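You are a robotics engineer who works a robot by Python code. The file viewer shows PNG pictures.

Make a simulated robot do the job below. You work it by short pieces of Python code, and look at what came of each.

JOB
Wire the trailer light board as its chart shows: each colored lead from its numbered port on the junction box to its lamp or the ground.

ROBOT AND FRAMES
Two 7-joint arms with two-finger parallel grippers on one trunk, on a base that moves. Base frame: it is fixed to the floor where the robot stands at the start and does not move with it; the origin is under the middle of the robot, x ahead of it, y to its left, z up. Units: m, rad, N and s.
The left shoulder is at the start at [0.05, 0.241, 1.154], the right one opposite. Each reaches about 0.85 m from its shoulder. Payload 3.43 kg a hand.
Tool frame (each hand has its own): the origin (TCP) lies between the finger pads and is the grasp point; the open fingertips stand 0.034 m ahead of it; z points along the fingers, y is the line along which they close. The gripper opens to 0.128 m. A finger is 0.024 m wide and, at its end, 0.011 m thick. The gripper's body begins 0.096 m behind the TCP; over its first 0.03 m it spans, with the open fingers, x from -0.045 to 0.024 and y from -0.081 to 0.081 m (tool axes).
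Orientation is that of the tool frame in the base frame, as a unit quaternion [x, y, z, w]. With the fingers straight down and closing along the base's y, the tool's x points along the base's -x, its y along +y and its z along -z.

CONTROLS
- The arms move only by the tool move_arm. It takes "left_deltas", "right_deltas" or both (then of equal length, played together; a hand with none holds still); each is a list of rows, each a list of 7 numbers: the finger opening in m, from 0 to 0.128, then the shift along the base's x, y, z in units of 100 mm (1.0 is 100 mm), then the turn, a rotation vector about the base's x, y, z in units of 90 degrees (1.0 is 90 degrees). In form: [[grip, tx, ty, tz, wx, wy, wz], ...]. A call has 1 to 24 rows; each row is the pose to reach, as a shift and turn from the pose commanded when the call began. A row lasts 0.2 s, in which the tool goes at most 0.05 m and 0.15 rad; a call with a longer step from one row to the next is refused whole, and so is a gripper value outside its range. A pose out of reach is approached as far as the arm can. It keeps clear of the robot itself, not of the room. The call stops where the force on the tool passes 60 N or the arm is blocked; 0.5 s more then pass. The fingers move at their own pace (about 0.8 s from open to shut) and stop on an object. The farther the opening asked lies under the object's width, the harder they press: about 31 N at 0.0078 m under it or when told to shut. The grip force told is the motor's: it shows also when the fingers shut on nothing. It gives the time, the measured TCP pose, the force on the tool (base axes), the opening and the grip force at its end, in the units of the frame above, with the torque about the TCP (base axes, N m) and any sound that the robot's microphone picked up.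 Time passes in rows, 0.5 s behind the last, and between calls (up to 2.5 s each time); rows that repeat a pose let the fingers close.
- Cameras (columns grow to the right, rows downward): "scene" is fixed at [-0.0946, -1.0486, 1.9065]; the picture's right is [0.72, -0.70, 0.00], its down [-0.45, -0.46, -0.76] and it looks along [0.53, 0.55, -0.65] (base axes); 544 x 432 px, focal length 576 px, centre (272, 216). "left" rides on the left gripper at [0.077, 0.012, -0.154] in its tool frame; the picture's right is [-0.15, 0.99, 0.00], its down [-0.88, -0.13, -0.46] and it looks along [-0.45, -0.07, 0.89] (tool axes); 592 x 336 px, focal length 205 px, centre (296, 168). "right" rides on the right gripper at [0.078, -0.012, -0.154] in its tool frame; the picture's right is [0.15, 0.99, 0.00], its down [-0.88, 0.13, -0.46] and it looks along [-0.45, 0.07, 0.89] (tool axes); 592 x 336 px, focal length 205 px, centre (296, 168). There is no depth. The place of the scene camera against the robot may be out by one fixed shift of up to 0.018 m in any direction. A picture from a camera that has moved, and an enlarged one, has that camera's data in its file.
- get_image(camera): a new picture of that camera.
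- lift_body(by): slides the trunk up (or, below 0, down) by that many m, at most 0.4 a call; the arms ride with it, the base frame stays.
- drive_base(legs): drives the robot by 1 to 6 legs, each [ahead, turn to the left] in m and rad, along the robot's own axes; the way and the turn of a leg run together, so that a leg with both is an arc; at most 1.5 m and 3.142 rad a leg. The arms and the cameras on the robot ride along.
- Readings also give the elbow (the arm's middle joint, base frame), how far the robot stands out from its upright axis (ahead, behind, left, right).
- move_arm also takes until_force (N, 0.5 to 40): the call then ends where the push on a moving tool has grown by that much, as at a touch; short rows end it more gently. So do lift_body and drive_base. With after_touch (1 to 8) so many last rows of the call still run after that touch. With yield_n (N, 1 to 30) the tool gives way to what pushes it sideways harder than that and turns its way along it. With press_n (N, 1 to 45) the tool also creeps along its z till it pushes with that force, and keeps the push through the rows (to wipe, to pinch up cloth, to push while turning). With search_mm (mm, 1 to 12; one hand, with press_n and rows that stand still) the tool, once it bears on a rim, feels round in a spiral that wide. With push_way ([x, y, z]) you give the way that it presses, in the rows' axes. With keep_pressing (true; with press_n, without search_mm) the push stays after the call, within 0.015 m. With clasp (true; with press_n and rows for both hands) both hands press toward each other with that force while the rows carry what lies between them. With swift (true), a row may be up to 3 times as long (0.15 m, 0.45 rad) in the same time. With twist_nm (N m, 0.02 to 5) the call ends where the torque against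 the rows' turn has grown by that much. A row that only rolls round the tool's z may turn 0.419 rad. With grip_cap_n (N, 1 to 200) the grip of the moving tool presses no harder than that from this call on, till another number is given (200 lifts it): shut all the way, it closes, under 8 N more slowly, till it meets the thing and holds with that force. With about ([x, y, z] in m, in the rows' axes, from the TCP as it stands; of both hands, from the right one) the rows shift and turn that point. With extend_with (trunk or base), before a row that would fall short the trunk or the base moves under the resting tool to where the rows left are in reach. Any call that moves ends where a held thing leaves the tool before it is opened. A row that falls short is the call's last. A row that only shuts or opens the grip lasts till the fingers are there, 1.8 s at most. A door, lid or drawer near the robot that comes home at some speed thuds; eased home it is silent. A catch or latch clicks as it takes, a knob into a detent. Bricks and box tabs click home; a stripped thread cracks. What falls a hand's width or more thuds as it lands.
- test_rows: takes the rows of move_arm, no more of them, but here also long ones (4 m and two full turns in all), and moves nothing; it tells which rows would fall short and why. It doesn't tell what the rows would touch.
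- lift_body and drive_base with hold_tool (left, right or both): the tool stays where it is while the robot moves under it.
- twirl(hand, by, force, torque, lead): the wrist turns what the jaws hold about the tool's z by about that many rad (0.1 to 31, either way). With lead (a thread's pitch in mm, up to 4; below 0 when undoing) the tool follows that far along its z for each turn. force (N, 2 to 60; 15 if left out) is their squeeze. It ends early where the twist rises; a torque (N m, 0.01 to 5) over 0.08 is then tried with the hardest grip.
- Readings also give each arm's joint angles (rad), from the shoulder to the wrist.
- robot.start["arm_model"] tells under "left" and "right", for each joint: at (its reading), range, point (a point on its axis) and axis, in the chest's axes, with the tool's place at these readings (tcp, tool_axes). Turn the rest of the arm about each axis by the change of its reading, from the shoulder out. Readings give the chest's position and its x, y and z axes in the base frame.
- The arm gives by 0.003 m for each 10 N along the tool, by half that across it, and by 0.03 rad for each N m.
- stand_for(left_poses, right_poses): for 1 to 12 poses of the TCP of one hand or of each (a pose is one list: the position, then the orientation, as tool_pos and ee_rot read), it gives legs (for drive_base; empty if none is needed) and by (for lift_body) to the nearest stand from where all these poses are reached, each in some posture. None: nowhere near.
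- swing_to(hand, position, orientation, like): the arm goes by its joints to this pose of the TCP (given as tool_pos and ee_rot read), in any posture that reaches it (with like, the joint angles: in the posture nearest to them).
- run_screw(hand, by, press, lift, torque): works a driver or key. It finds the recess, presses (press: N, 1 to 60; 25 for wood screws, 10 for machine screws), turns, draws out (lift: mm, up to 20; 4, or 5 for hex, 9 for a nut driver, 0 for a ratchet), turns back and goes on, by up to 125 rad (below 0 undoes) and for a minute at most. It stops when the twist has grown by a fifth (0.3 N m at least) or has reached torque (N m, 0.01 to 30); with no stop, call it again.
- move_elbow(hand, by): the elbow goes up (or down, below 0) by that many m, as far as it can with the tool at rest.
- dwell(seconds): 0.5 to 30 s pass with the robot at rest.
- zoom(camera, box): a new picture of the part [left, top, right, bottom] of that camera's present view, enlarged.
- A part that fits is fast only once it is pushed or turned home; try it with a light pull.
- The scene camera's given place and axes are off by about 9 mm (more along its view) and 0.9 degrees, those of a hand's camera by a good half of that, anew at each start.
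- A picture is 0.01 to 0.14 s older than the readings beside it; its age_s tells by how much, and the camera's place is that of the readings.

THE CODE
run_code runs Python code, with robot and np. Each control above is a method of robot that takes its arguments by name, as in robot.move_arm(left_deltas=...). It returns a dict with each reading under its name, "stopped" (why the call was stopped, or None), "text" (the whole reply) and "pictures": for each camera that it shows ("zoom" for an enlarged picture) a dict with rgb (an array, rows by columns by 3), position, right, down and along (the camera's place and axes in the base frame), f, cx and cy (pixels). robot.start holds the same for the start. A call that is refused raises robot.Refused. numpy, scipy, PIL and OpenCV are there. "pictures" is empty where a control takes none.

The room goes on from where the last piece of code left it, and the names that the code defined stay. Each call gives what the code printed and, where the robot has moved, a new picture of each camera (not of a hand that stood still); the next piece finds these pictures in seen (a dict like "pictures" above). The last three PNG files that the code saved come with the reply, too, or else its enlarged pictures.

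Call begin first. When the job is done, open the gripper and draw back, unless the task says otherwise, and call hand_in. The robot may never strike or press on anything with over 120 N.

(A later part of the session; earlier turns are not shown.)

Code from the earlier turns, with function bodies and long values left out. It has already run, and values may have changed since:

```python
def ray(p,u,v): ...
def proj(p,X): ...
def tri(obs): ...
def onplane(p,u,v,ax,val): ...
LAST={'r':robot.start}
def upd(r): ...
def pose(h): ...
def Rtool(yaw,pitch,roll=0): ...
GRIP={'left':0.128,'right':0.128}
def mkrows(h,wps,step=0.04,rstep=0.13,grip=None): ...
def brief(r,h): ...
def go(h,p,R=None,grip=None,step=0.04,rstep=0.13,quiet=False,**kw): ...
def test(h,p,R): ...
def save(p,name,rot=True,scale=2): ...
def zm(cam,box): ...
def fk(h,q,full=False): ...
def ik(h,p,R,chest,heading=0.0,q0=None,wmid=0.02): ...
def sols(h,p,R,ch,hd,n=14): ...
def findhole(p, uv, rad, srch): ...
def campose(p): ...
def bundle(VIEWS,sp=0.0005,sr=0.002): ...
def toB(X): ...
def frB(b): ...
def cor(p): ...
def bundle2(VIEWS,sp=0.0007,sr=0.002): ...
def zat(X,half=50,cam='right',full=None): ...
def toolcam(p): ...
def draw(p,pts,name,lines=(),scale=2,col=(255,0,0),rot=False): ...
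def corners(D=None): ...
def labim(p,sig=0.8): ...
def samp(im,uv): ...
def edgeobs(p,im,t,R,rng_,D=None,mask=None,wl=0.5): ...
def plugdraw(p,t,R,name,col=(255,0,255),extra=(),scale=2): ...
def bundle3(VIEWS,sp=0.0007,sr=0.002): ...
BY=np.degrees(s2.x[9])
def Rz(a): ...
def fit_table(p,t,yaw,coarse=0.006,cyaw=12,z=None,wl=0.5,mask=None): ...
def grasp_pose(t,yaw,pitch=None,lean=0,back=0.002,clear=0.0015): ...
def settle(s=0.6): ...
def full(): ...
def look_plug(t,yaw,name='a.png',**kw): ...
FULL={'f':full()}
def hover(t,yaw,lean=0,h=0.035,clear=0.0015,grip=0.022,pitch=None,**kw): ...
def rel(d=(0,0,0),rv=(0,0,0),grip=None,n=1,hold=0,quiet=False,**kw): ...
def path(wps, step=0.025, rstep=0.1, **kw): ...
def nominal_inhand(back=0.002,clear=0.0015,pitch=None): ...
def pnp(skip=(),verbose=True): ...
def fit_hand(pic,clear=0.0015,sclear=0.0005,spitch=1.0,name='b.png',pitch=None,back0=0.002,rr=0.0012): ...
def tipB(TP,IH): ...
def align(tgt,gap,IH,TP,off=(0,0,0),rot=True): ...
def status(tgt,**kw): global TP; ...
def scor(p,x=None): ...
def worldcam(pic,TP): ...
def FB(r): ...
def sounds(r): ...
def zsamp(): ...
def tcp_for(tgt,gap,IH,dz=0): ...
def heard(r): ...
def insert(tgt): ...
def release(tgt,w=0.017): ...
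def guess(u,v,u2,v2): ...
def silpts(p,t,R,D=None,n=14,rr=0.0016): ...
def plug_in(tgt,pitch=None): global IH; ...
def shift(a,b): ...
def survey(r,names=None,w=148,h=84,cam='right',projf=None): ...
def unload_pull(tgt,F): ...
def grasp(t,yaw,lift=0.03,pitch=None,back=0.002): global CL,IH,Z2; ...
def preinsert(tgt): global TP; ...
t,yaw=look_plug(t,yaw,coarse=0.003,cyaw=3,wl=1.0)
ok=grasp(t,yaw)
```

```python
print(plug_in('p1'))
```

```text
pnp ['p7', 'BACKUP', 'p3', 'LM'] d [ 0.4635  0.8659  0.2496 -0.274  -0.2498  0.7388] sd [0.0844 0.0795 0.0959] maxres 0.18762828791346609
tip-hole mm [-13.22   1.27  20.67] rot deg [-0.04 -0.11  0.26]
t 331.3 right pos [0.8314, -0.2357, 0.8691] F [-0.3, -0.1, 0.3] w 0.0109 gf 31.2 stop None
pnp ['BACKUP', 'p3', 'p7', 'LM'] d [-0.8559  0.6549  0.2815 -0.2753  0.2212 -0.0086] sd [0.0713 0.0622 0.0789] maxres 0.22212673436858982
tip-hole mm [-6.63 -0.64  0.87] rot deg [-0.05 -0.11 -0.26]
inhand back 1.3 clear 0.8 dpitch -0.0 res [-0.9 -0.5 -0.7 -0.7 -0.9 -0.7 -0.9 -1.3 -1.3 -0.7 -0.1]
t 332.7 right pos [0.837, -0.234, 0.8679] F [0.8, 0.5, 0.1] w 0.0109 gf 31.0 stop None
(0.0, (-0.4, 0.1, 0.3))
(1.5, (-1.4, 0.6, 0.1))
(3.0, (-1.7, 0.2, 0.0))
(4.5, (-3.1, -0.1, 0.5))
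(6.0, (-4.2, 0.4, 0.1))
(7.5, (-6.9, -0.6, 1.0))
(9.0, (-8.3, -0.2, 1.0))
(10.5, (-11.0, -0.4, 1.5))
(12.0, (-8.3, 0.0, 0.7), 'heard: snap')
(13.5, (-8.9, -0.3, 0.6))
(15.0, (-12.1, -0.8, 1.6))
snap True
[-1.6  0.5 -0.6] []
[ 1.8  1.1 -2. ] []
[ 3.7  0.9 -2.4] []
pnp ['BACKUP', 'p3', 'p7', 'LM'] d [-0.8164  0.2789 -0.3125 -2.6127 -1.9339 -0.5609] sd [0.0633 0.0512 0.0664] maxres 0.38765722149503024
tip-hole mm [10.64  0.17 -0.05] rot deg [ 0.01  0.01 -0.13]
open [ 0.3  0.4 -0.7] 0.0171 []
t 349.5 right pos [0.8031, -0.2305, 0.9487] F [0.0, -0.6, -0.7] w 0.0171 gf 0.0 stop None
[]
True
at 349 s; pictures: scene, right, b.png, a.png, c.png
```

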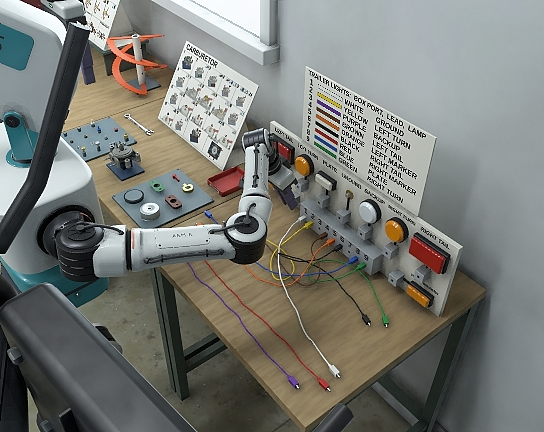

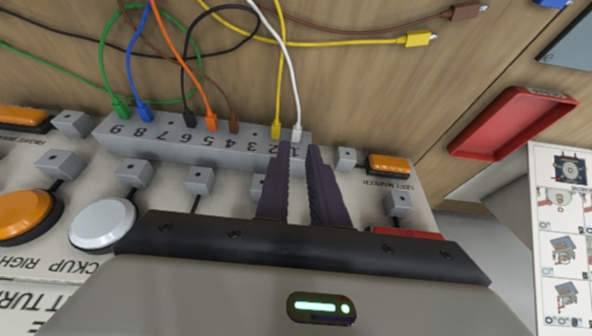

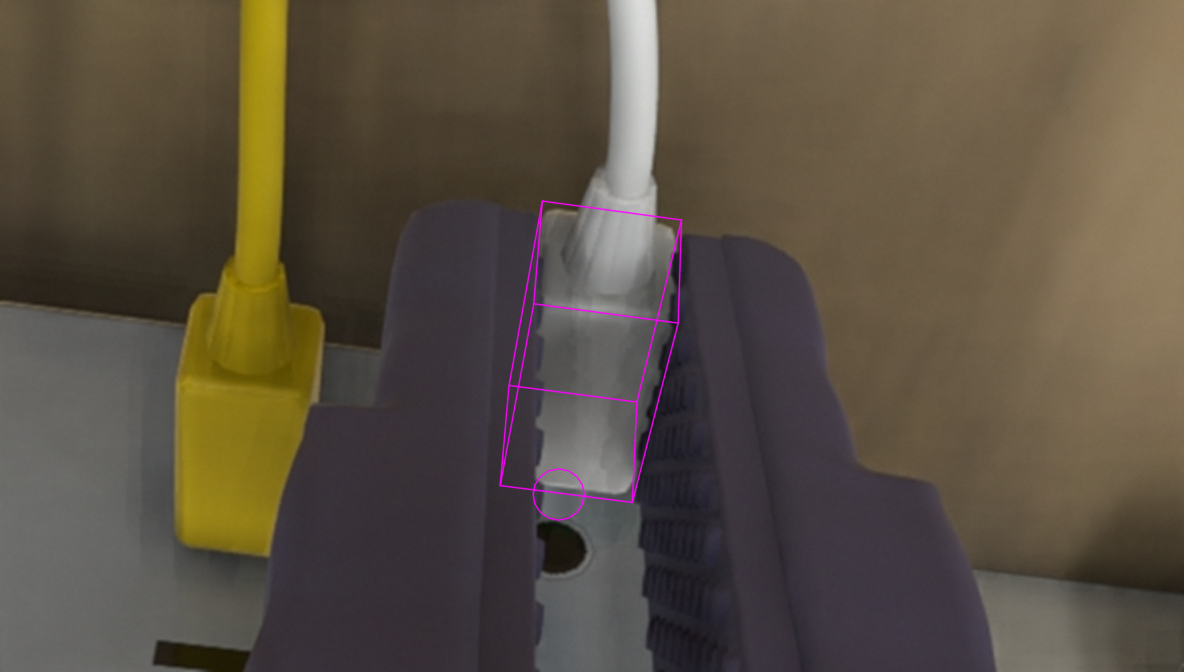

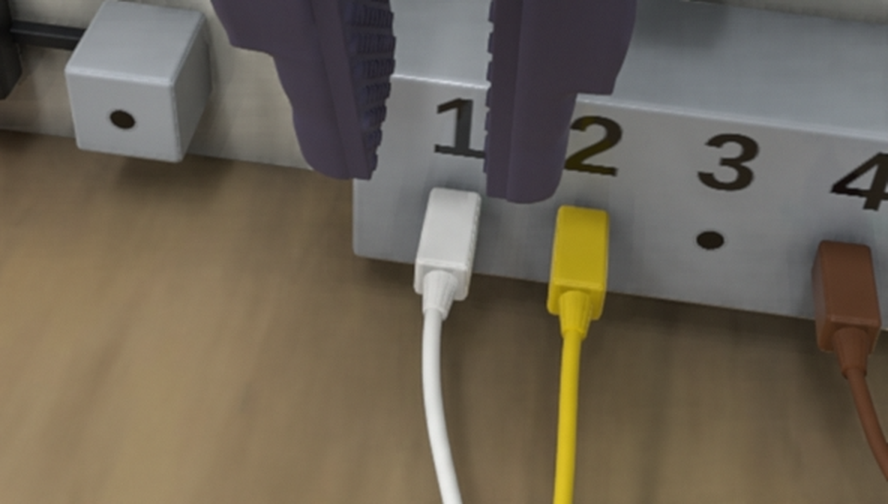

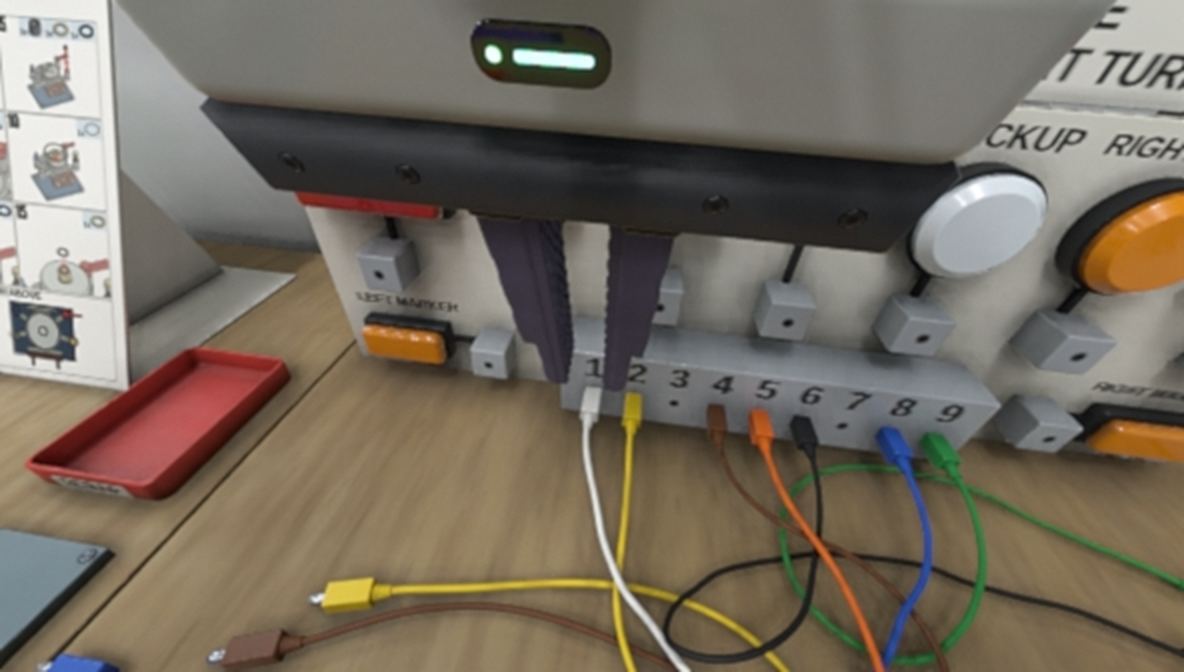

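```python
GRIP['right']=0.022
r=path([((-0.25,0.18,0.15),55,25),((-0.30,0.215,0.09),90,25)],step=0.04,rstep=0.13); settle(); FULL['f']=full()
t,yaw=look_plug(frB([-0.304,0.241,-0.03]),BY+90,coarse=0.012)
hover(t,yaw)
t,yaw=look_plug(t,yaw,coarse=0.003,cyaw=3)
```

```text
t 353.0 right pos [0.5873, -0.1143, 0.9276] F [0.4, 1.2, -0.3] w 0.022 gf 0.1 stop None
plug [-306.6133  239.4952  -31.7623] yawB 90.0 err 0.23
t 354.4 right pos [0.5798, -0.1122, 0.8717] F [0.1, -0.5, 0.0] w 0.022 gf 0.0 stop None
plug [-306.5612  240.2101  -31.7623] yawB 89.9 err 0.24
at 355 s; pictures: scene, right, a.png
```

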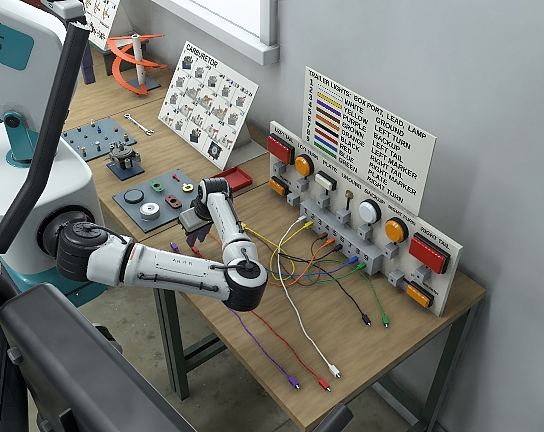

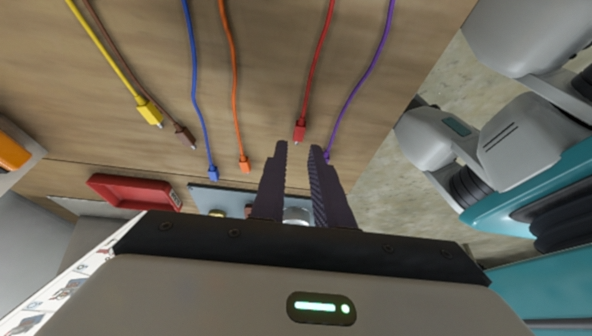

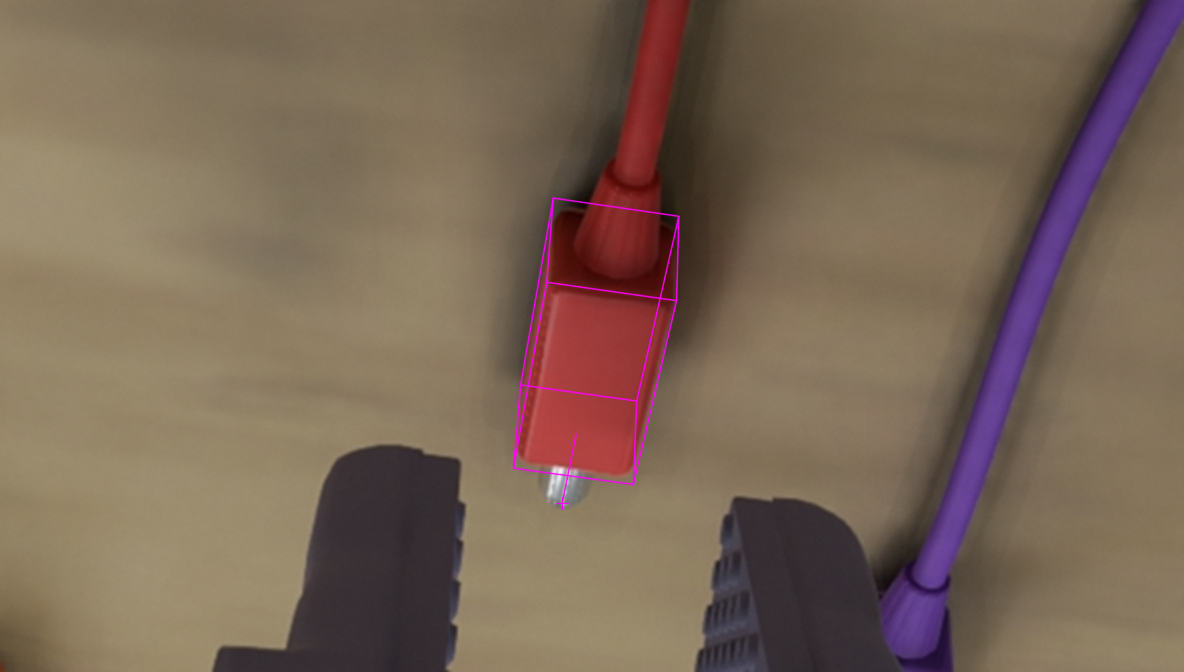

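```python
ok=grasp(t,yaw,back=0.0025); print(ok)
if ok:
    r=path([((-0.24,0.17,0.11),65,25),((-0.13,0.08,0.14),25,25),((-0.09,-0.03,0.13),0,25),((-0.07,-0.06,0.08),0,25)]); settle()
    save(full(),'c.png',True,2)
```

```text
touch 5 [-0.3 -0.   1.6] [-0.0859 -0.5477]
shift 4.4 clear 1.04 [-0.1  0.1 -0. ]
t 365.1 right pos [0.5816, -0.113, 0.8671] F [-0.2, 0.1, -0.3] w 0.0107 gf 30.7 stop None
inhand back 2.9 clear 1.0 dpitch 0.0 res [-0.1  0.3  0.3  0.3  0.3  0.7  0.3  0.1  0.1  0.1  0.5]
True
t 371.9 right pos [0.7874, -0.4096, 0.9178] F [0.3, 1.3, -0.6] w 0.0107 gf 31.0 stop None
at 372 s; pictures: scene, right, b.png, c.png
```

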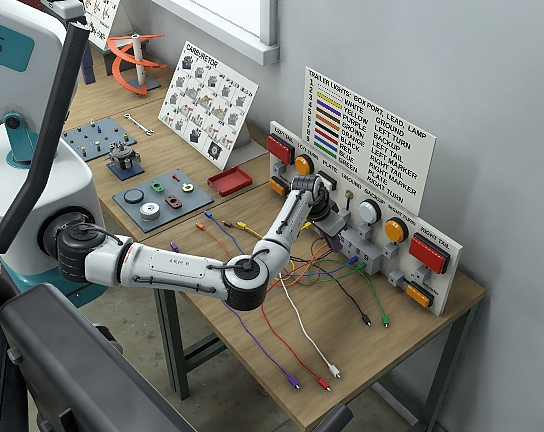

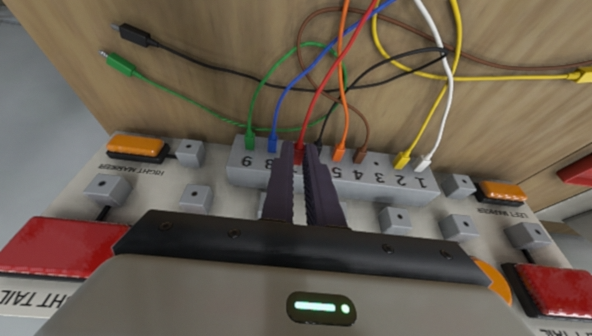

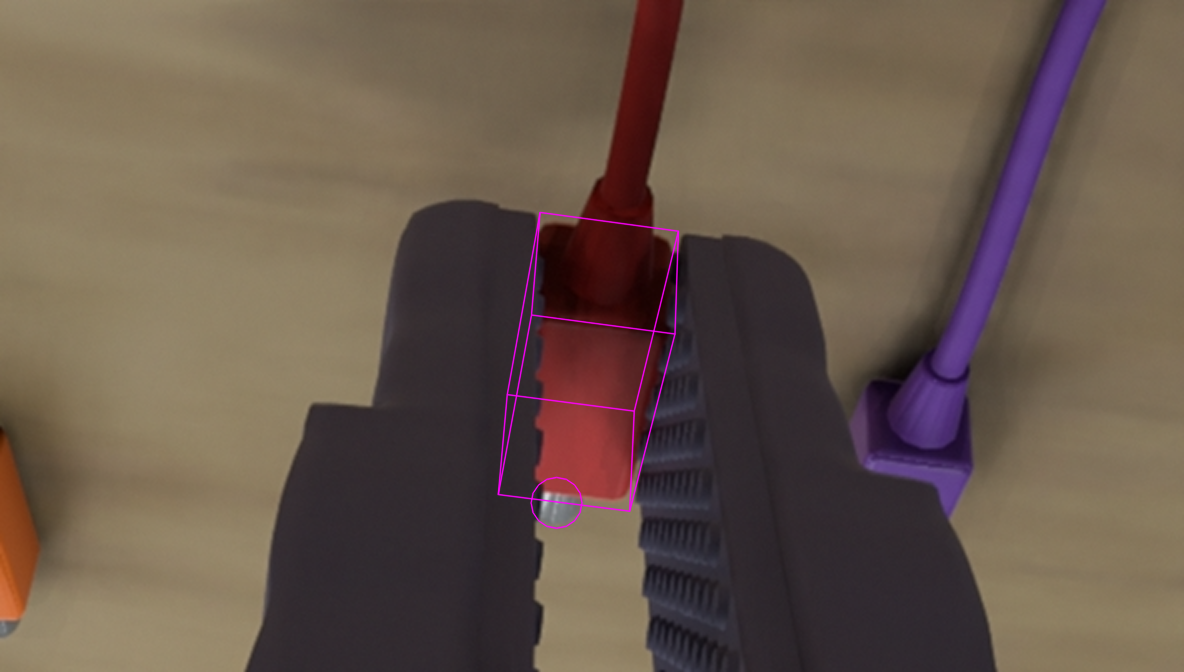

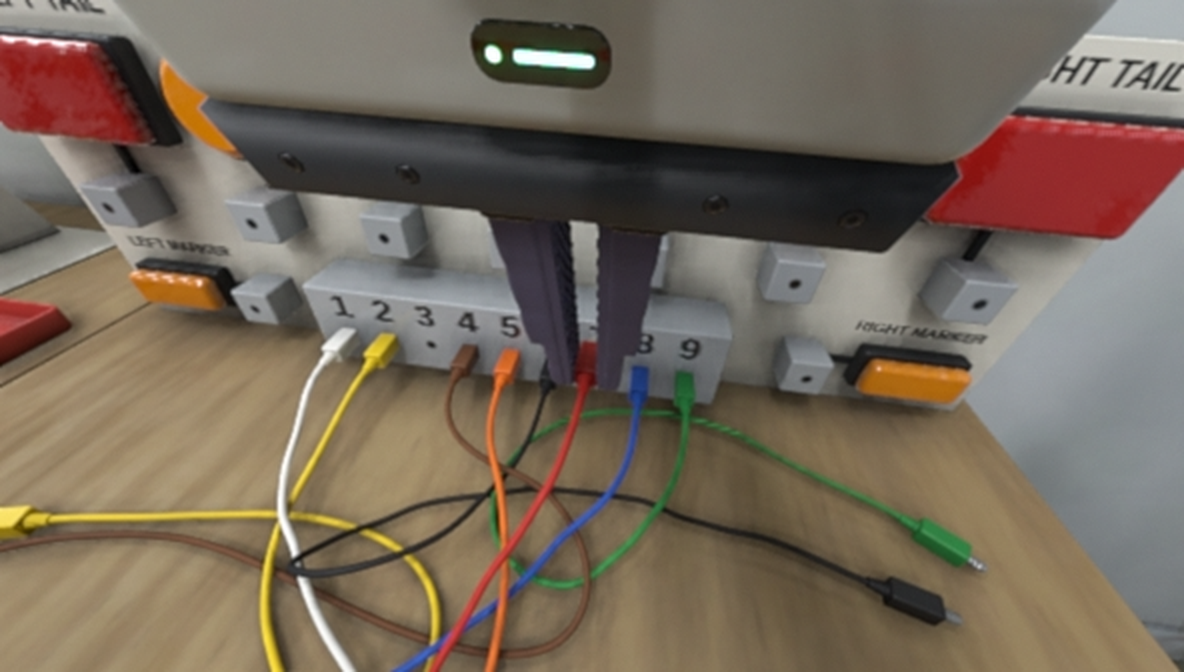

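```python
print(plug_in('p7'))
```

```text
pnp ['RM', 'p3', 'LM', 'LTURN'] d [ 0.4424  0.1571 -0.1269 -1.9603 -1.6778  1.2079] sd [0.0572 0.0867 0.0833] maxres 0.318938289405879
tip-hole mm [-13.78  -0.98  22.59] rot deg [ 0.01 -0.43 -0.27]
t 375.7 right pos [0.8104, -0.4151, 0.8682] F [-0.2, 0.0, 0.4] w 0.0107 gf 31.3 stop None
pnp ['RM', 'RTAIL', 'p3', 'LM', 'LTURN'] d [ 0.1573  0.8973 -0.0323 -0.8624 -0.4534  0.213 ] sd [0.0257 0.0632 0.0457] maxres 0.43520885162073863
tip-hole mm [-5.69 -0.03 -0.48] rot deg [-0.09  0.22  0.23]
inhand back 2.6 clear 1.0 dpitch 0.0 res [-0.1  0.1 -0.1 -0.1  0.3  0.1 -0.1 -0.3 -0.1  0.3  1.1]
t 377.1 right pos [0.8157, -0.4145, 0.8702] F [-0.3, -0.1, 0.5] w 0.0107 gf 31.2 stop None
(0.0, (-0.3, 0.0, 0.1))
(1.5, (-0.8, 0.9, -0.6))
(3.0, (-1.6, -0.3, -0.5))
(4.5, (-3.2, 0.0, -1.5))
(6.0, (-4.6, -0.4, -0.1))
(7.5, (-6.2, -0.6, -1.2))
(9.0, (-8.4, 0.5, 0.7))
(10.5, (-10.3, 0.8, 0.7))
(12.0, (-9.3, 0.6, -0.1))
(13.5, (-8.4, 0.4, 0.0), 'heard: snap')
(15.0, (-10.7, 0.8, 0.5))
(16.5, (-14.2, 0.8, 1.1))
snap True
[-1.1 -0.2 -1.5] []
[ 2.3 -0.1 -1.5] []
pnp ['RTAIL', 'RM', 'p3', 'LTURN'] d [ 0.3965  0.2848 -0.2417 -1.9073  0.3794 -1.054 ] sd [0.0279 0.0577 0.0375] maxres 0.26198322489932174
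tip-hole mm [10.73  0.18 -0.21] rot deg [-0.01 -0.32  0.18]
open [ 0.  -0.1 -0. ] 0.0171 []
t 393.6 right pos [0.7829, -0.4105, 0.9495] F [0.5, 0.0, 0.1] w 0.0171 gf 0.1 stop None
[]
True
at 394 s; pictures: scene, right, b.png, a.png, c.png
```

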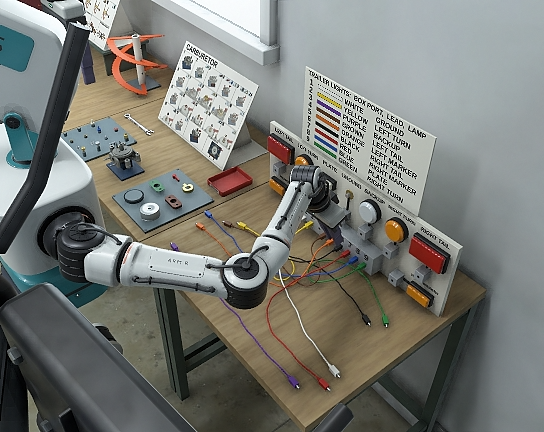

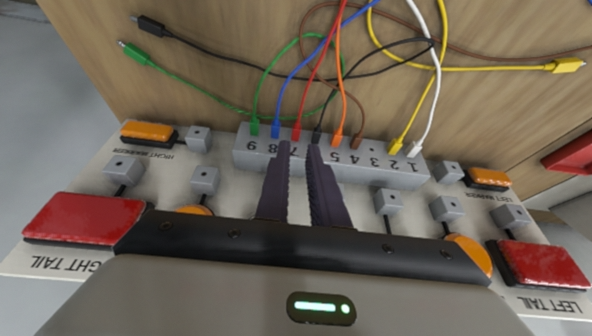

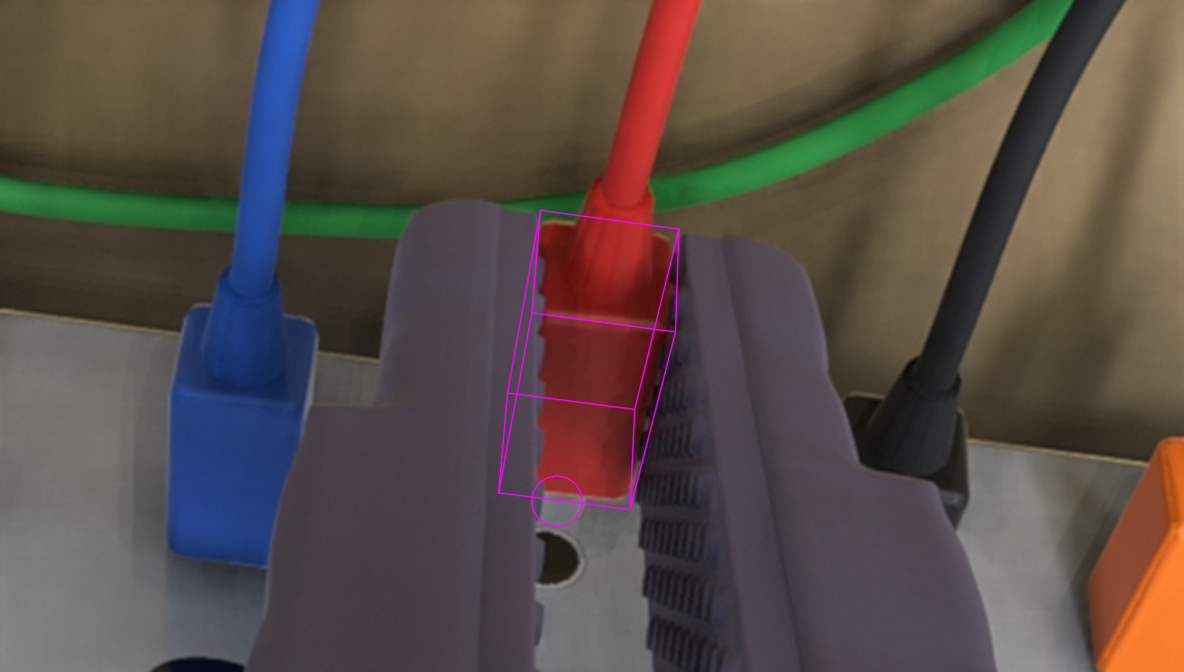

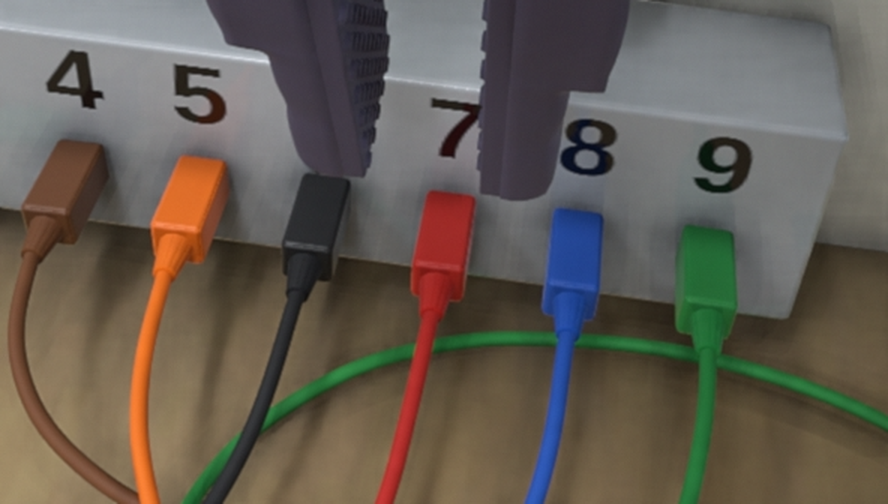

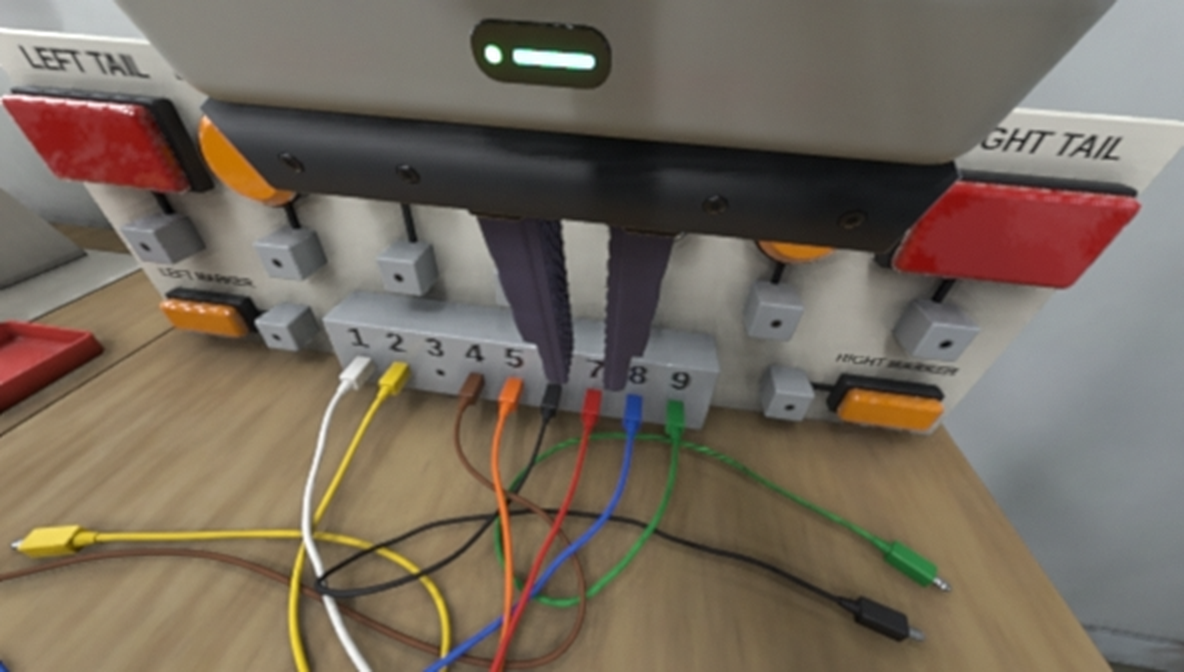

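```python
GRIP['right']=0.022
r=path([((-0.15,-0.02,0.17),5,25),((-0.28,0.18,0.16),55,25),((-0.335,0.255,0.09),90,25)],step=0.04,rstep=0.13); settle(); FULL['f']=full()
print(LAST['r']['right_joint angles'],LAST['r']['right_elbow'])
t,yaw=look_plug(frB([-0.344,0.285,-0.03]),BY+90,coarse=0.012)
hover(t,yaw)
t,yaw=look_plug(t,yaw,coarse=0.003,cyaw=3)
```

```text
t 397.8 right pos [0.5564, -0.0687, 0.929] F [0.3, -0.4, -0.6] w 0.0219 gf 0.0 stop None
[1.318, 0.644, -1.344, 2.086, 1.497, -1.299, -0.157] [0.449, -0.4482, 1.0949]
plug [-345.8699  286.7333  -31.7623] yawB 88.6 err 0.25
t 399.1 right pos [0.5464, -0.0613, 0.8728] F [0.3, 0.3, -0.4] w 0.0219 gf 0.0 stop None
plug [-346.317   285.8565  -31.7623] yawB 88.9 err 0.24
at 400 s; pictures: scene, right, a.png
```

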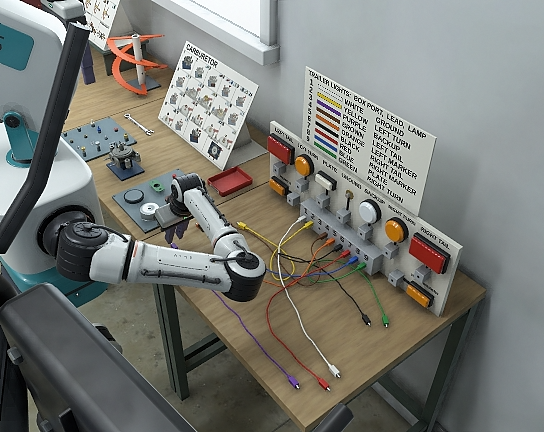

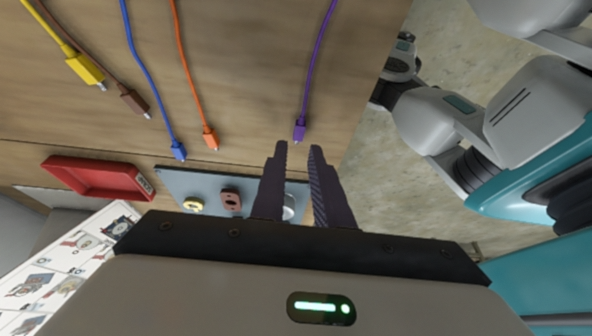

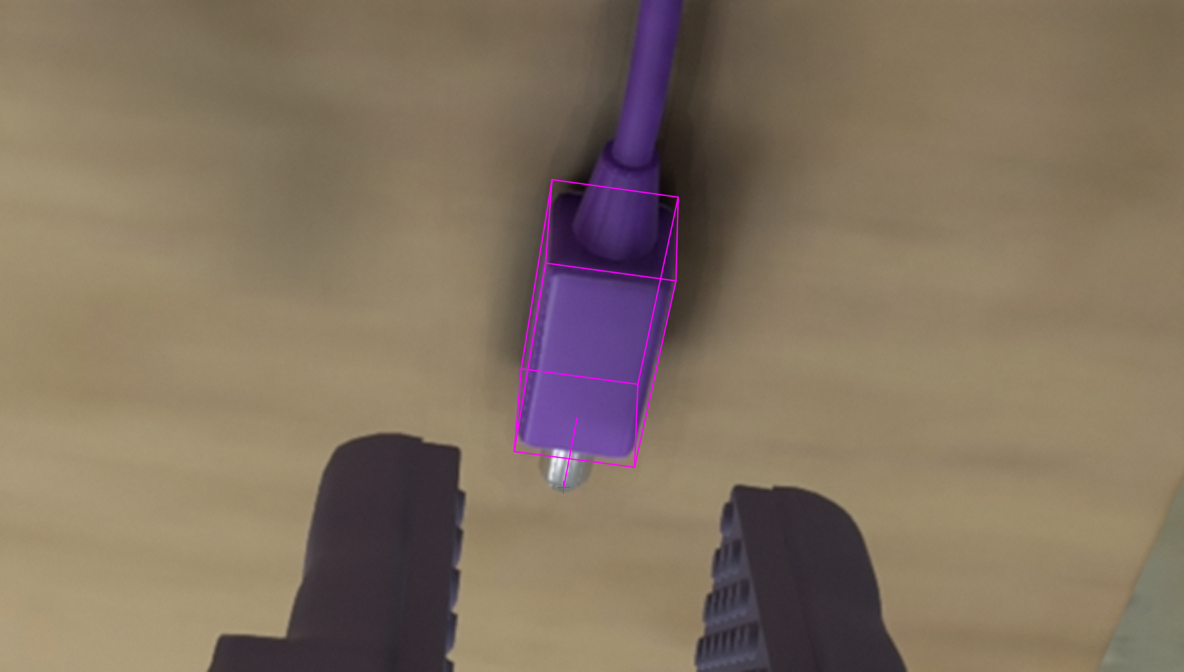

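```python
ok=grasp(t,yaw,back=0.0025); print(ok)
if ok:
    r=path([((-0.29,0.18,0.12),65,25),((-0.17,0.10,0.15),25,25),((-0.085,0.06,0.135),0,25),((-0.065,0.06,0.08),0,25)]); settle()
    save(full(),'c.png',True,2)
```

```text
touch 6 [-0.1 -0.5  2.1] [ 0.4141 -1.3401]
shift 0.0 clear 0.0 [-0.4  0.1  0.6]
t 411.0 right pos [0.5464, -0.0652, 0.8665] F [0.1, -0.1, -0.9] w 0.0109 gf 31.0 stop None
inhand back 3.6 clear 0.0 dpitch 0.0 res [0.3 0.5 0.5 0.5 0.3 0.7 0.5 0.1 0.3 0.9 1.5]
True
t 417.2 right pos [0.8035, -0.2926, 0.9174] F [0.4, -0.3, -0.1] w 0.0109 gf 30.9 stop None
at 418 s; pictures: scene, right, b.png, c.png
```

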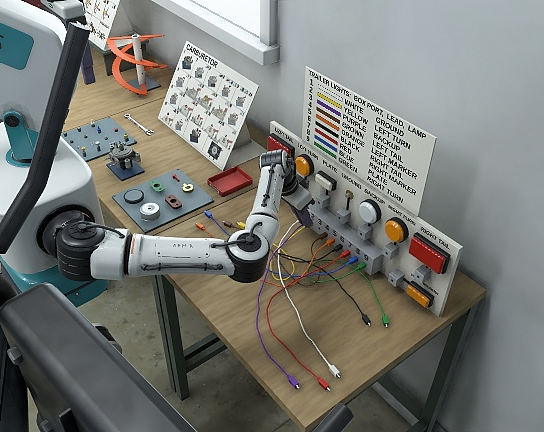

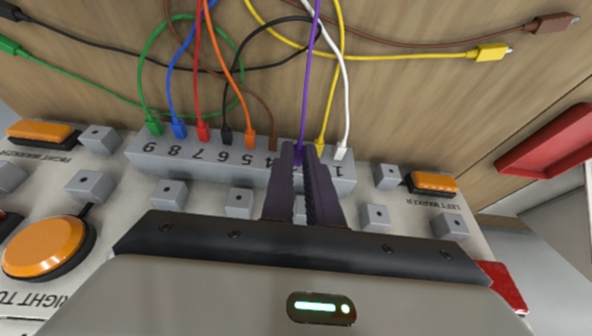

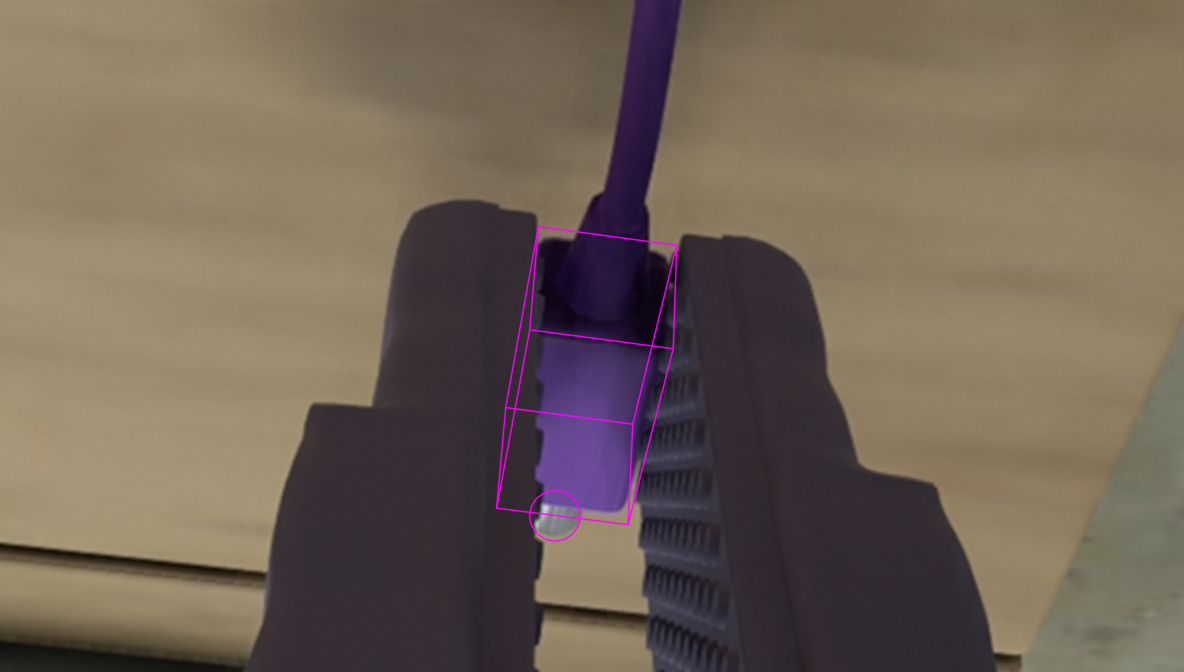

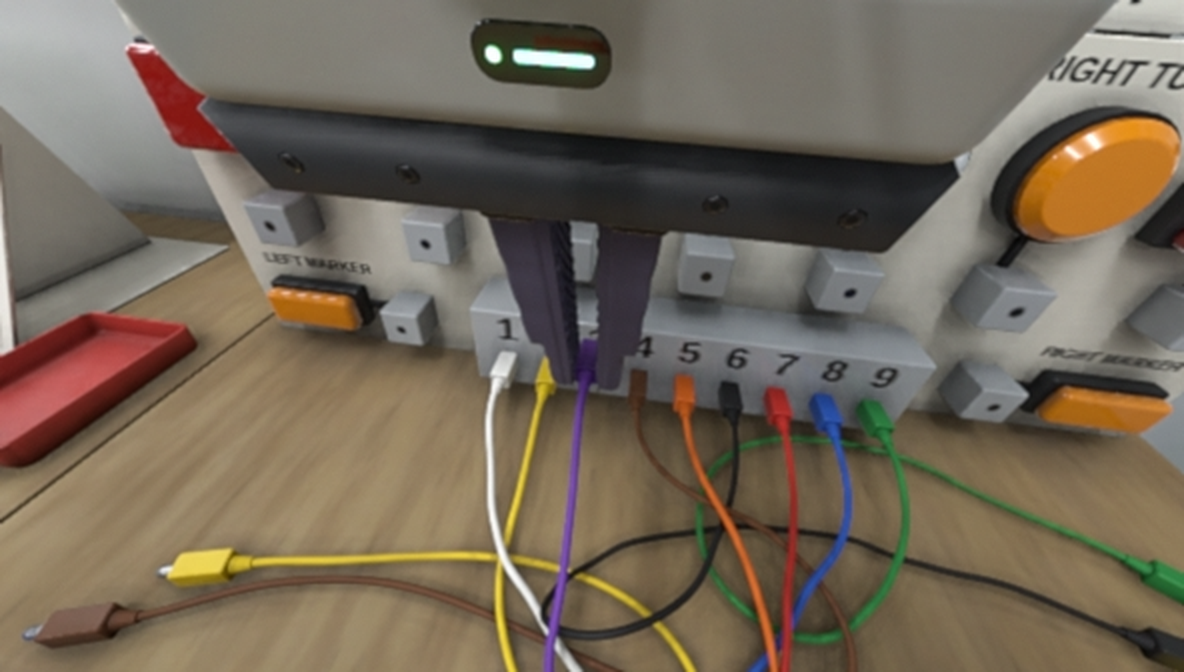

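```python
print(plug_in('p3'))
```

```text
pnp ['RTURN', 'RM', 'LM', 'LTAIL'] d [-0.6911  1.131   0.1644 -1.1373 -1.6056 -0.0314] sd [0.0436 0.1575 0.0754] maxres 0.4230253388912836
tip-hole mm [-14.02   1.45  21.14] rot deg [ 0.15 -0.16  0.27]
t 420.3 right pos [0.8223, -0.2942, 0.8677] F [-0.9, -0.6, 0.4] w 0.0109 gf 30.9 stop None
pnp ['RTURN', 'RM', 'LM', 'LTAIL'] d [ 0.5305  0.462  -0.0055 -1.3413 -0.7387 -0.0135] sd [0.0454 0.1258 0.0591] maxres 0.5052093156354687
tip-hole mm [-6.96 -0.21  0.68] rot deg [-0.38 -0.14 -0.08]
inhand back 3.6 clear 0.0 dpitch 0.0 res [1.3 1.1 1.3 1.1 1.1 1.5 1.3 0.9 1.1 1.1 1.9]
t 421.7 right pos [0.8284, -0.2957, 0.8686] F [-0.1, -0.6, 0.4] w 0.0109 gf 31.4 stop None
(0.0, (-1.2, -0.1, 1.0))
(1.5, (-2.3, 0.3, 0.7))
(3.0, (-3.7, 0.0, 1.9))
(4.5, (-4.4, 0.3, 1.4))
(6.0, (-6.9, 0.5, 1.5))
(7.5, (-8.1, 0.6, 1.8))
(9.0, (-10.7, 1.2, 0.7))
(10.5, (-8.0, -0.4, -0.5), 'heard: snap')
(12.0, (-8.2, -0.3, 0.2))
(13.5, (-10.5, -0.5, 0.8))
(15.0, (-14.2, -0.6, 1.4))
snap True
[-1.3 -0.2 -1.7] []
[-0.4  0.2 -2.6] []
[ 3.2  0.7 -3.2] []
pnp ['RTURN', 'LM', 'LTAIL'] d [-0.2649  0.1741 -0.2976 -2.8417 -1.778   1.8066] sd [0.0508 0.1242 0.0571] maxres 0.27664400224503005
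tip-hole mm [9.52 0.07 0.84] rot deg [ 0.37 -0.05 -0.03]
open [0.2 0.2 0. ] 0.017 []
t 438.8 right pos [0.7946, -0.2913, 0.9501] F [-0.6, -0.1, 0.3] w 0.017 gf 0.0 stop None
[]
True
at 439 s; pictures: scene, right, b.png, a.png, c.png
```

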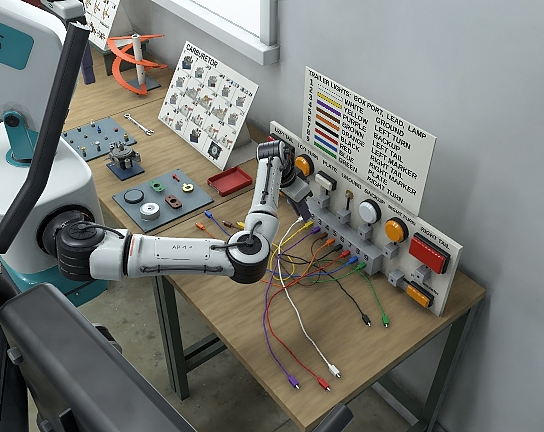

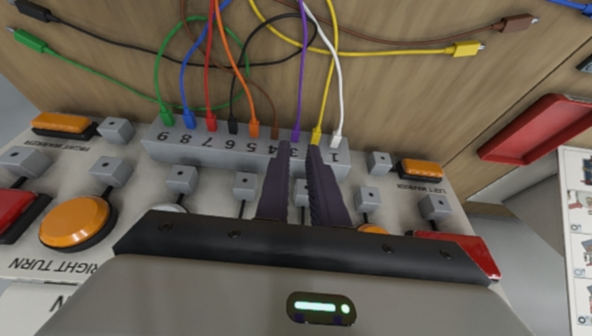

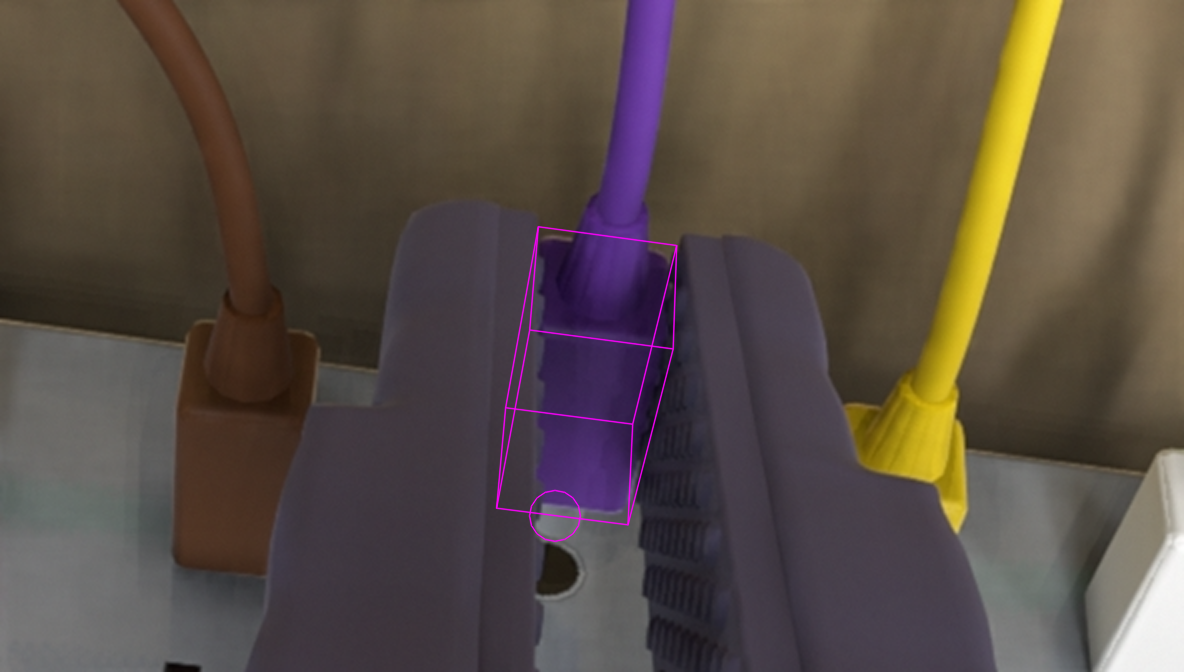

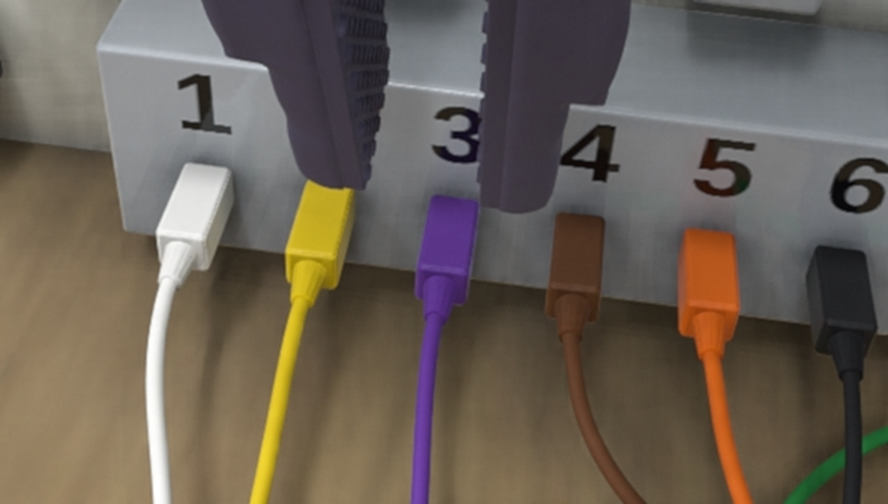

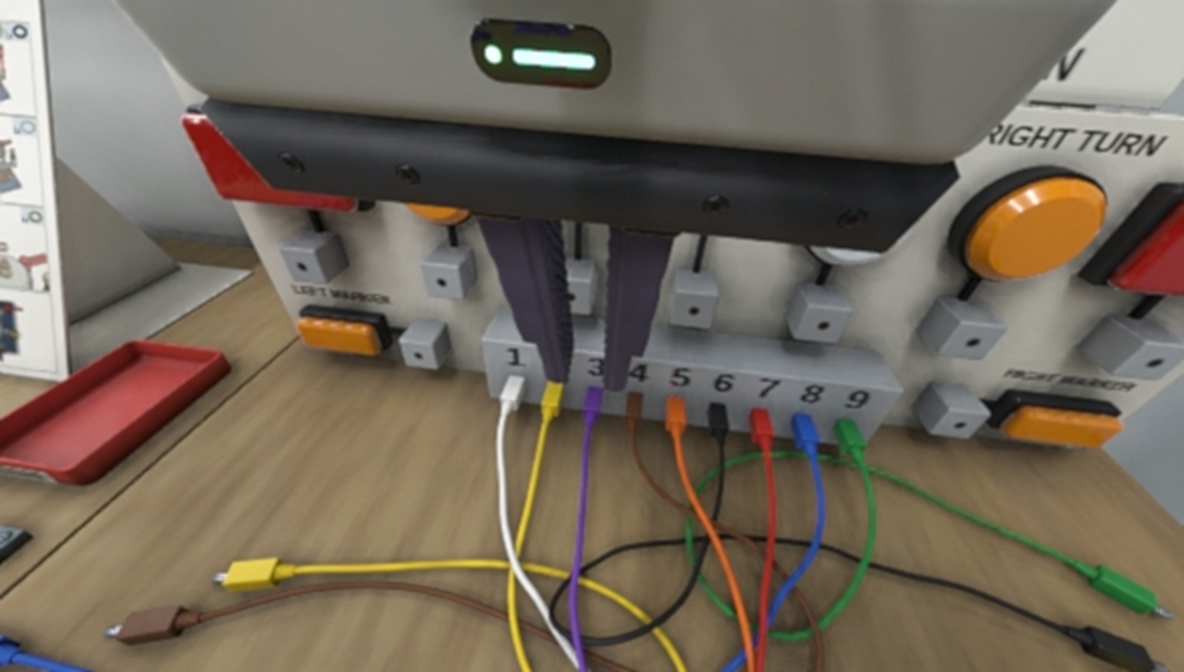

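```python
GRIP['right']=0.022
r=path([((-0.15,0.03,0.18),0,20),((-0.27,-0.05,0.21),0,8)],step=0.04,rstep=0.13); settle(); FULL['f']=full(); save(FULL['f'],'c.png',True,2)
r=path([((-0.28,-0.20,0.16),-60,25),((-0.28,-0.26,0.09),-90,25)],step=0.04,rstep=0.13); settle(); FULL['f']=full()
print(LAST['r']['right_joint angles'],LAST['r']['right_elbow'])
save(FULL['f'],'b.png',False,2)
```

```text
t 441.1 right pos [0.5858, -0.3793, 1.0488] F [-0.6, -0.4, -0.9] w 0.022 gf 0.0 stop None
t 445.4 right pos [0.5536, -0.5847, 0.9258] F [0.3, 0.1, 0.1] w 0.022 gf 0.1 stop None
[1.251, 1.335, -1.26, 1.759, 1.091, -1.761, 1.957] [0.2763, -0.5595, 1.1376]
at 446 s; pictures: scene, right, c.png, b.png
```

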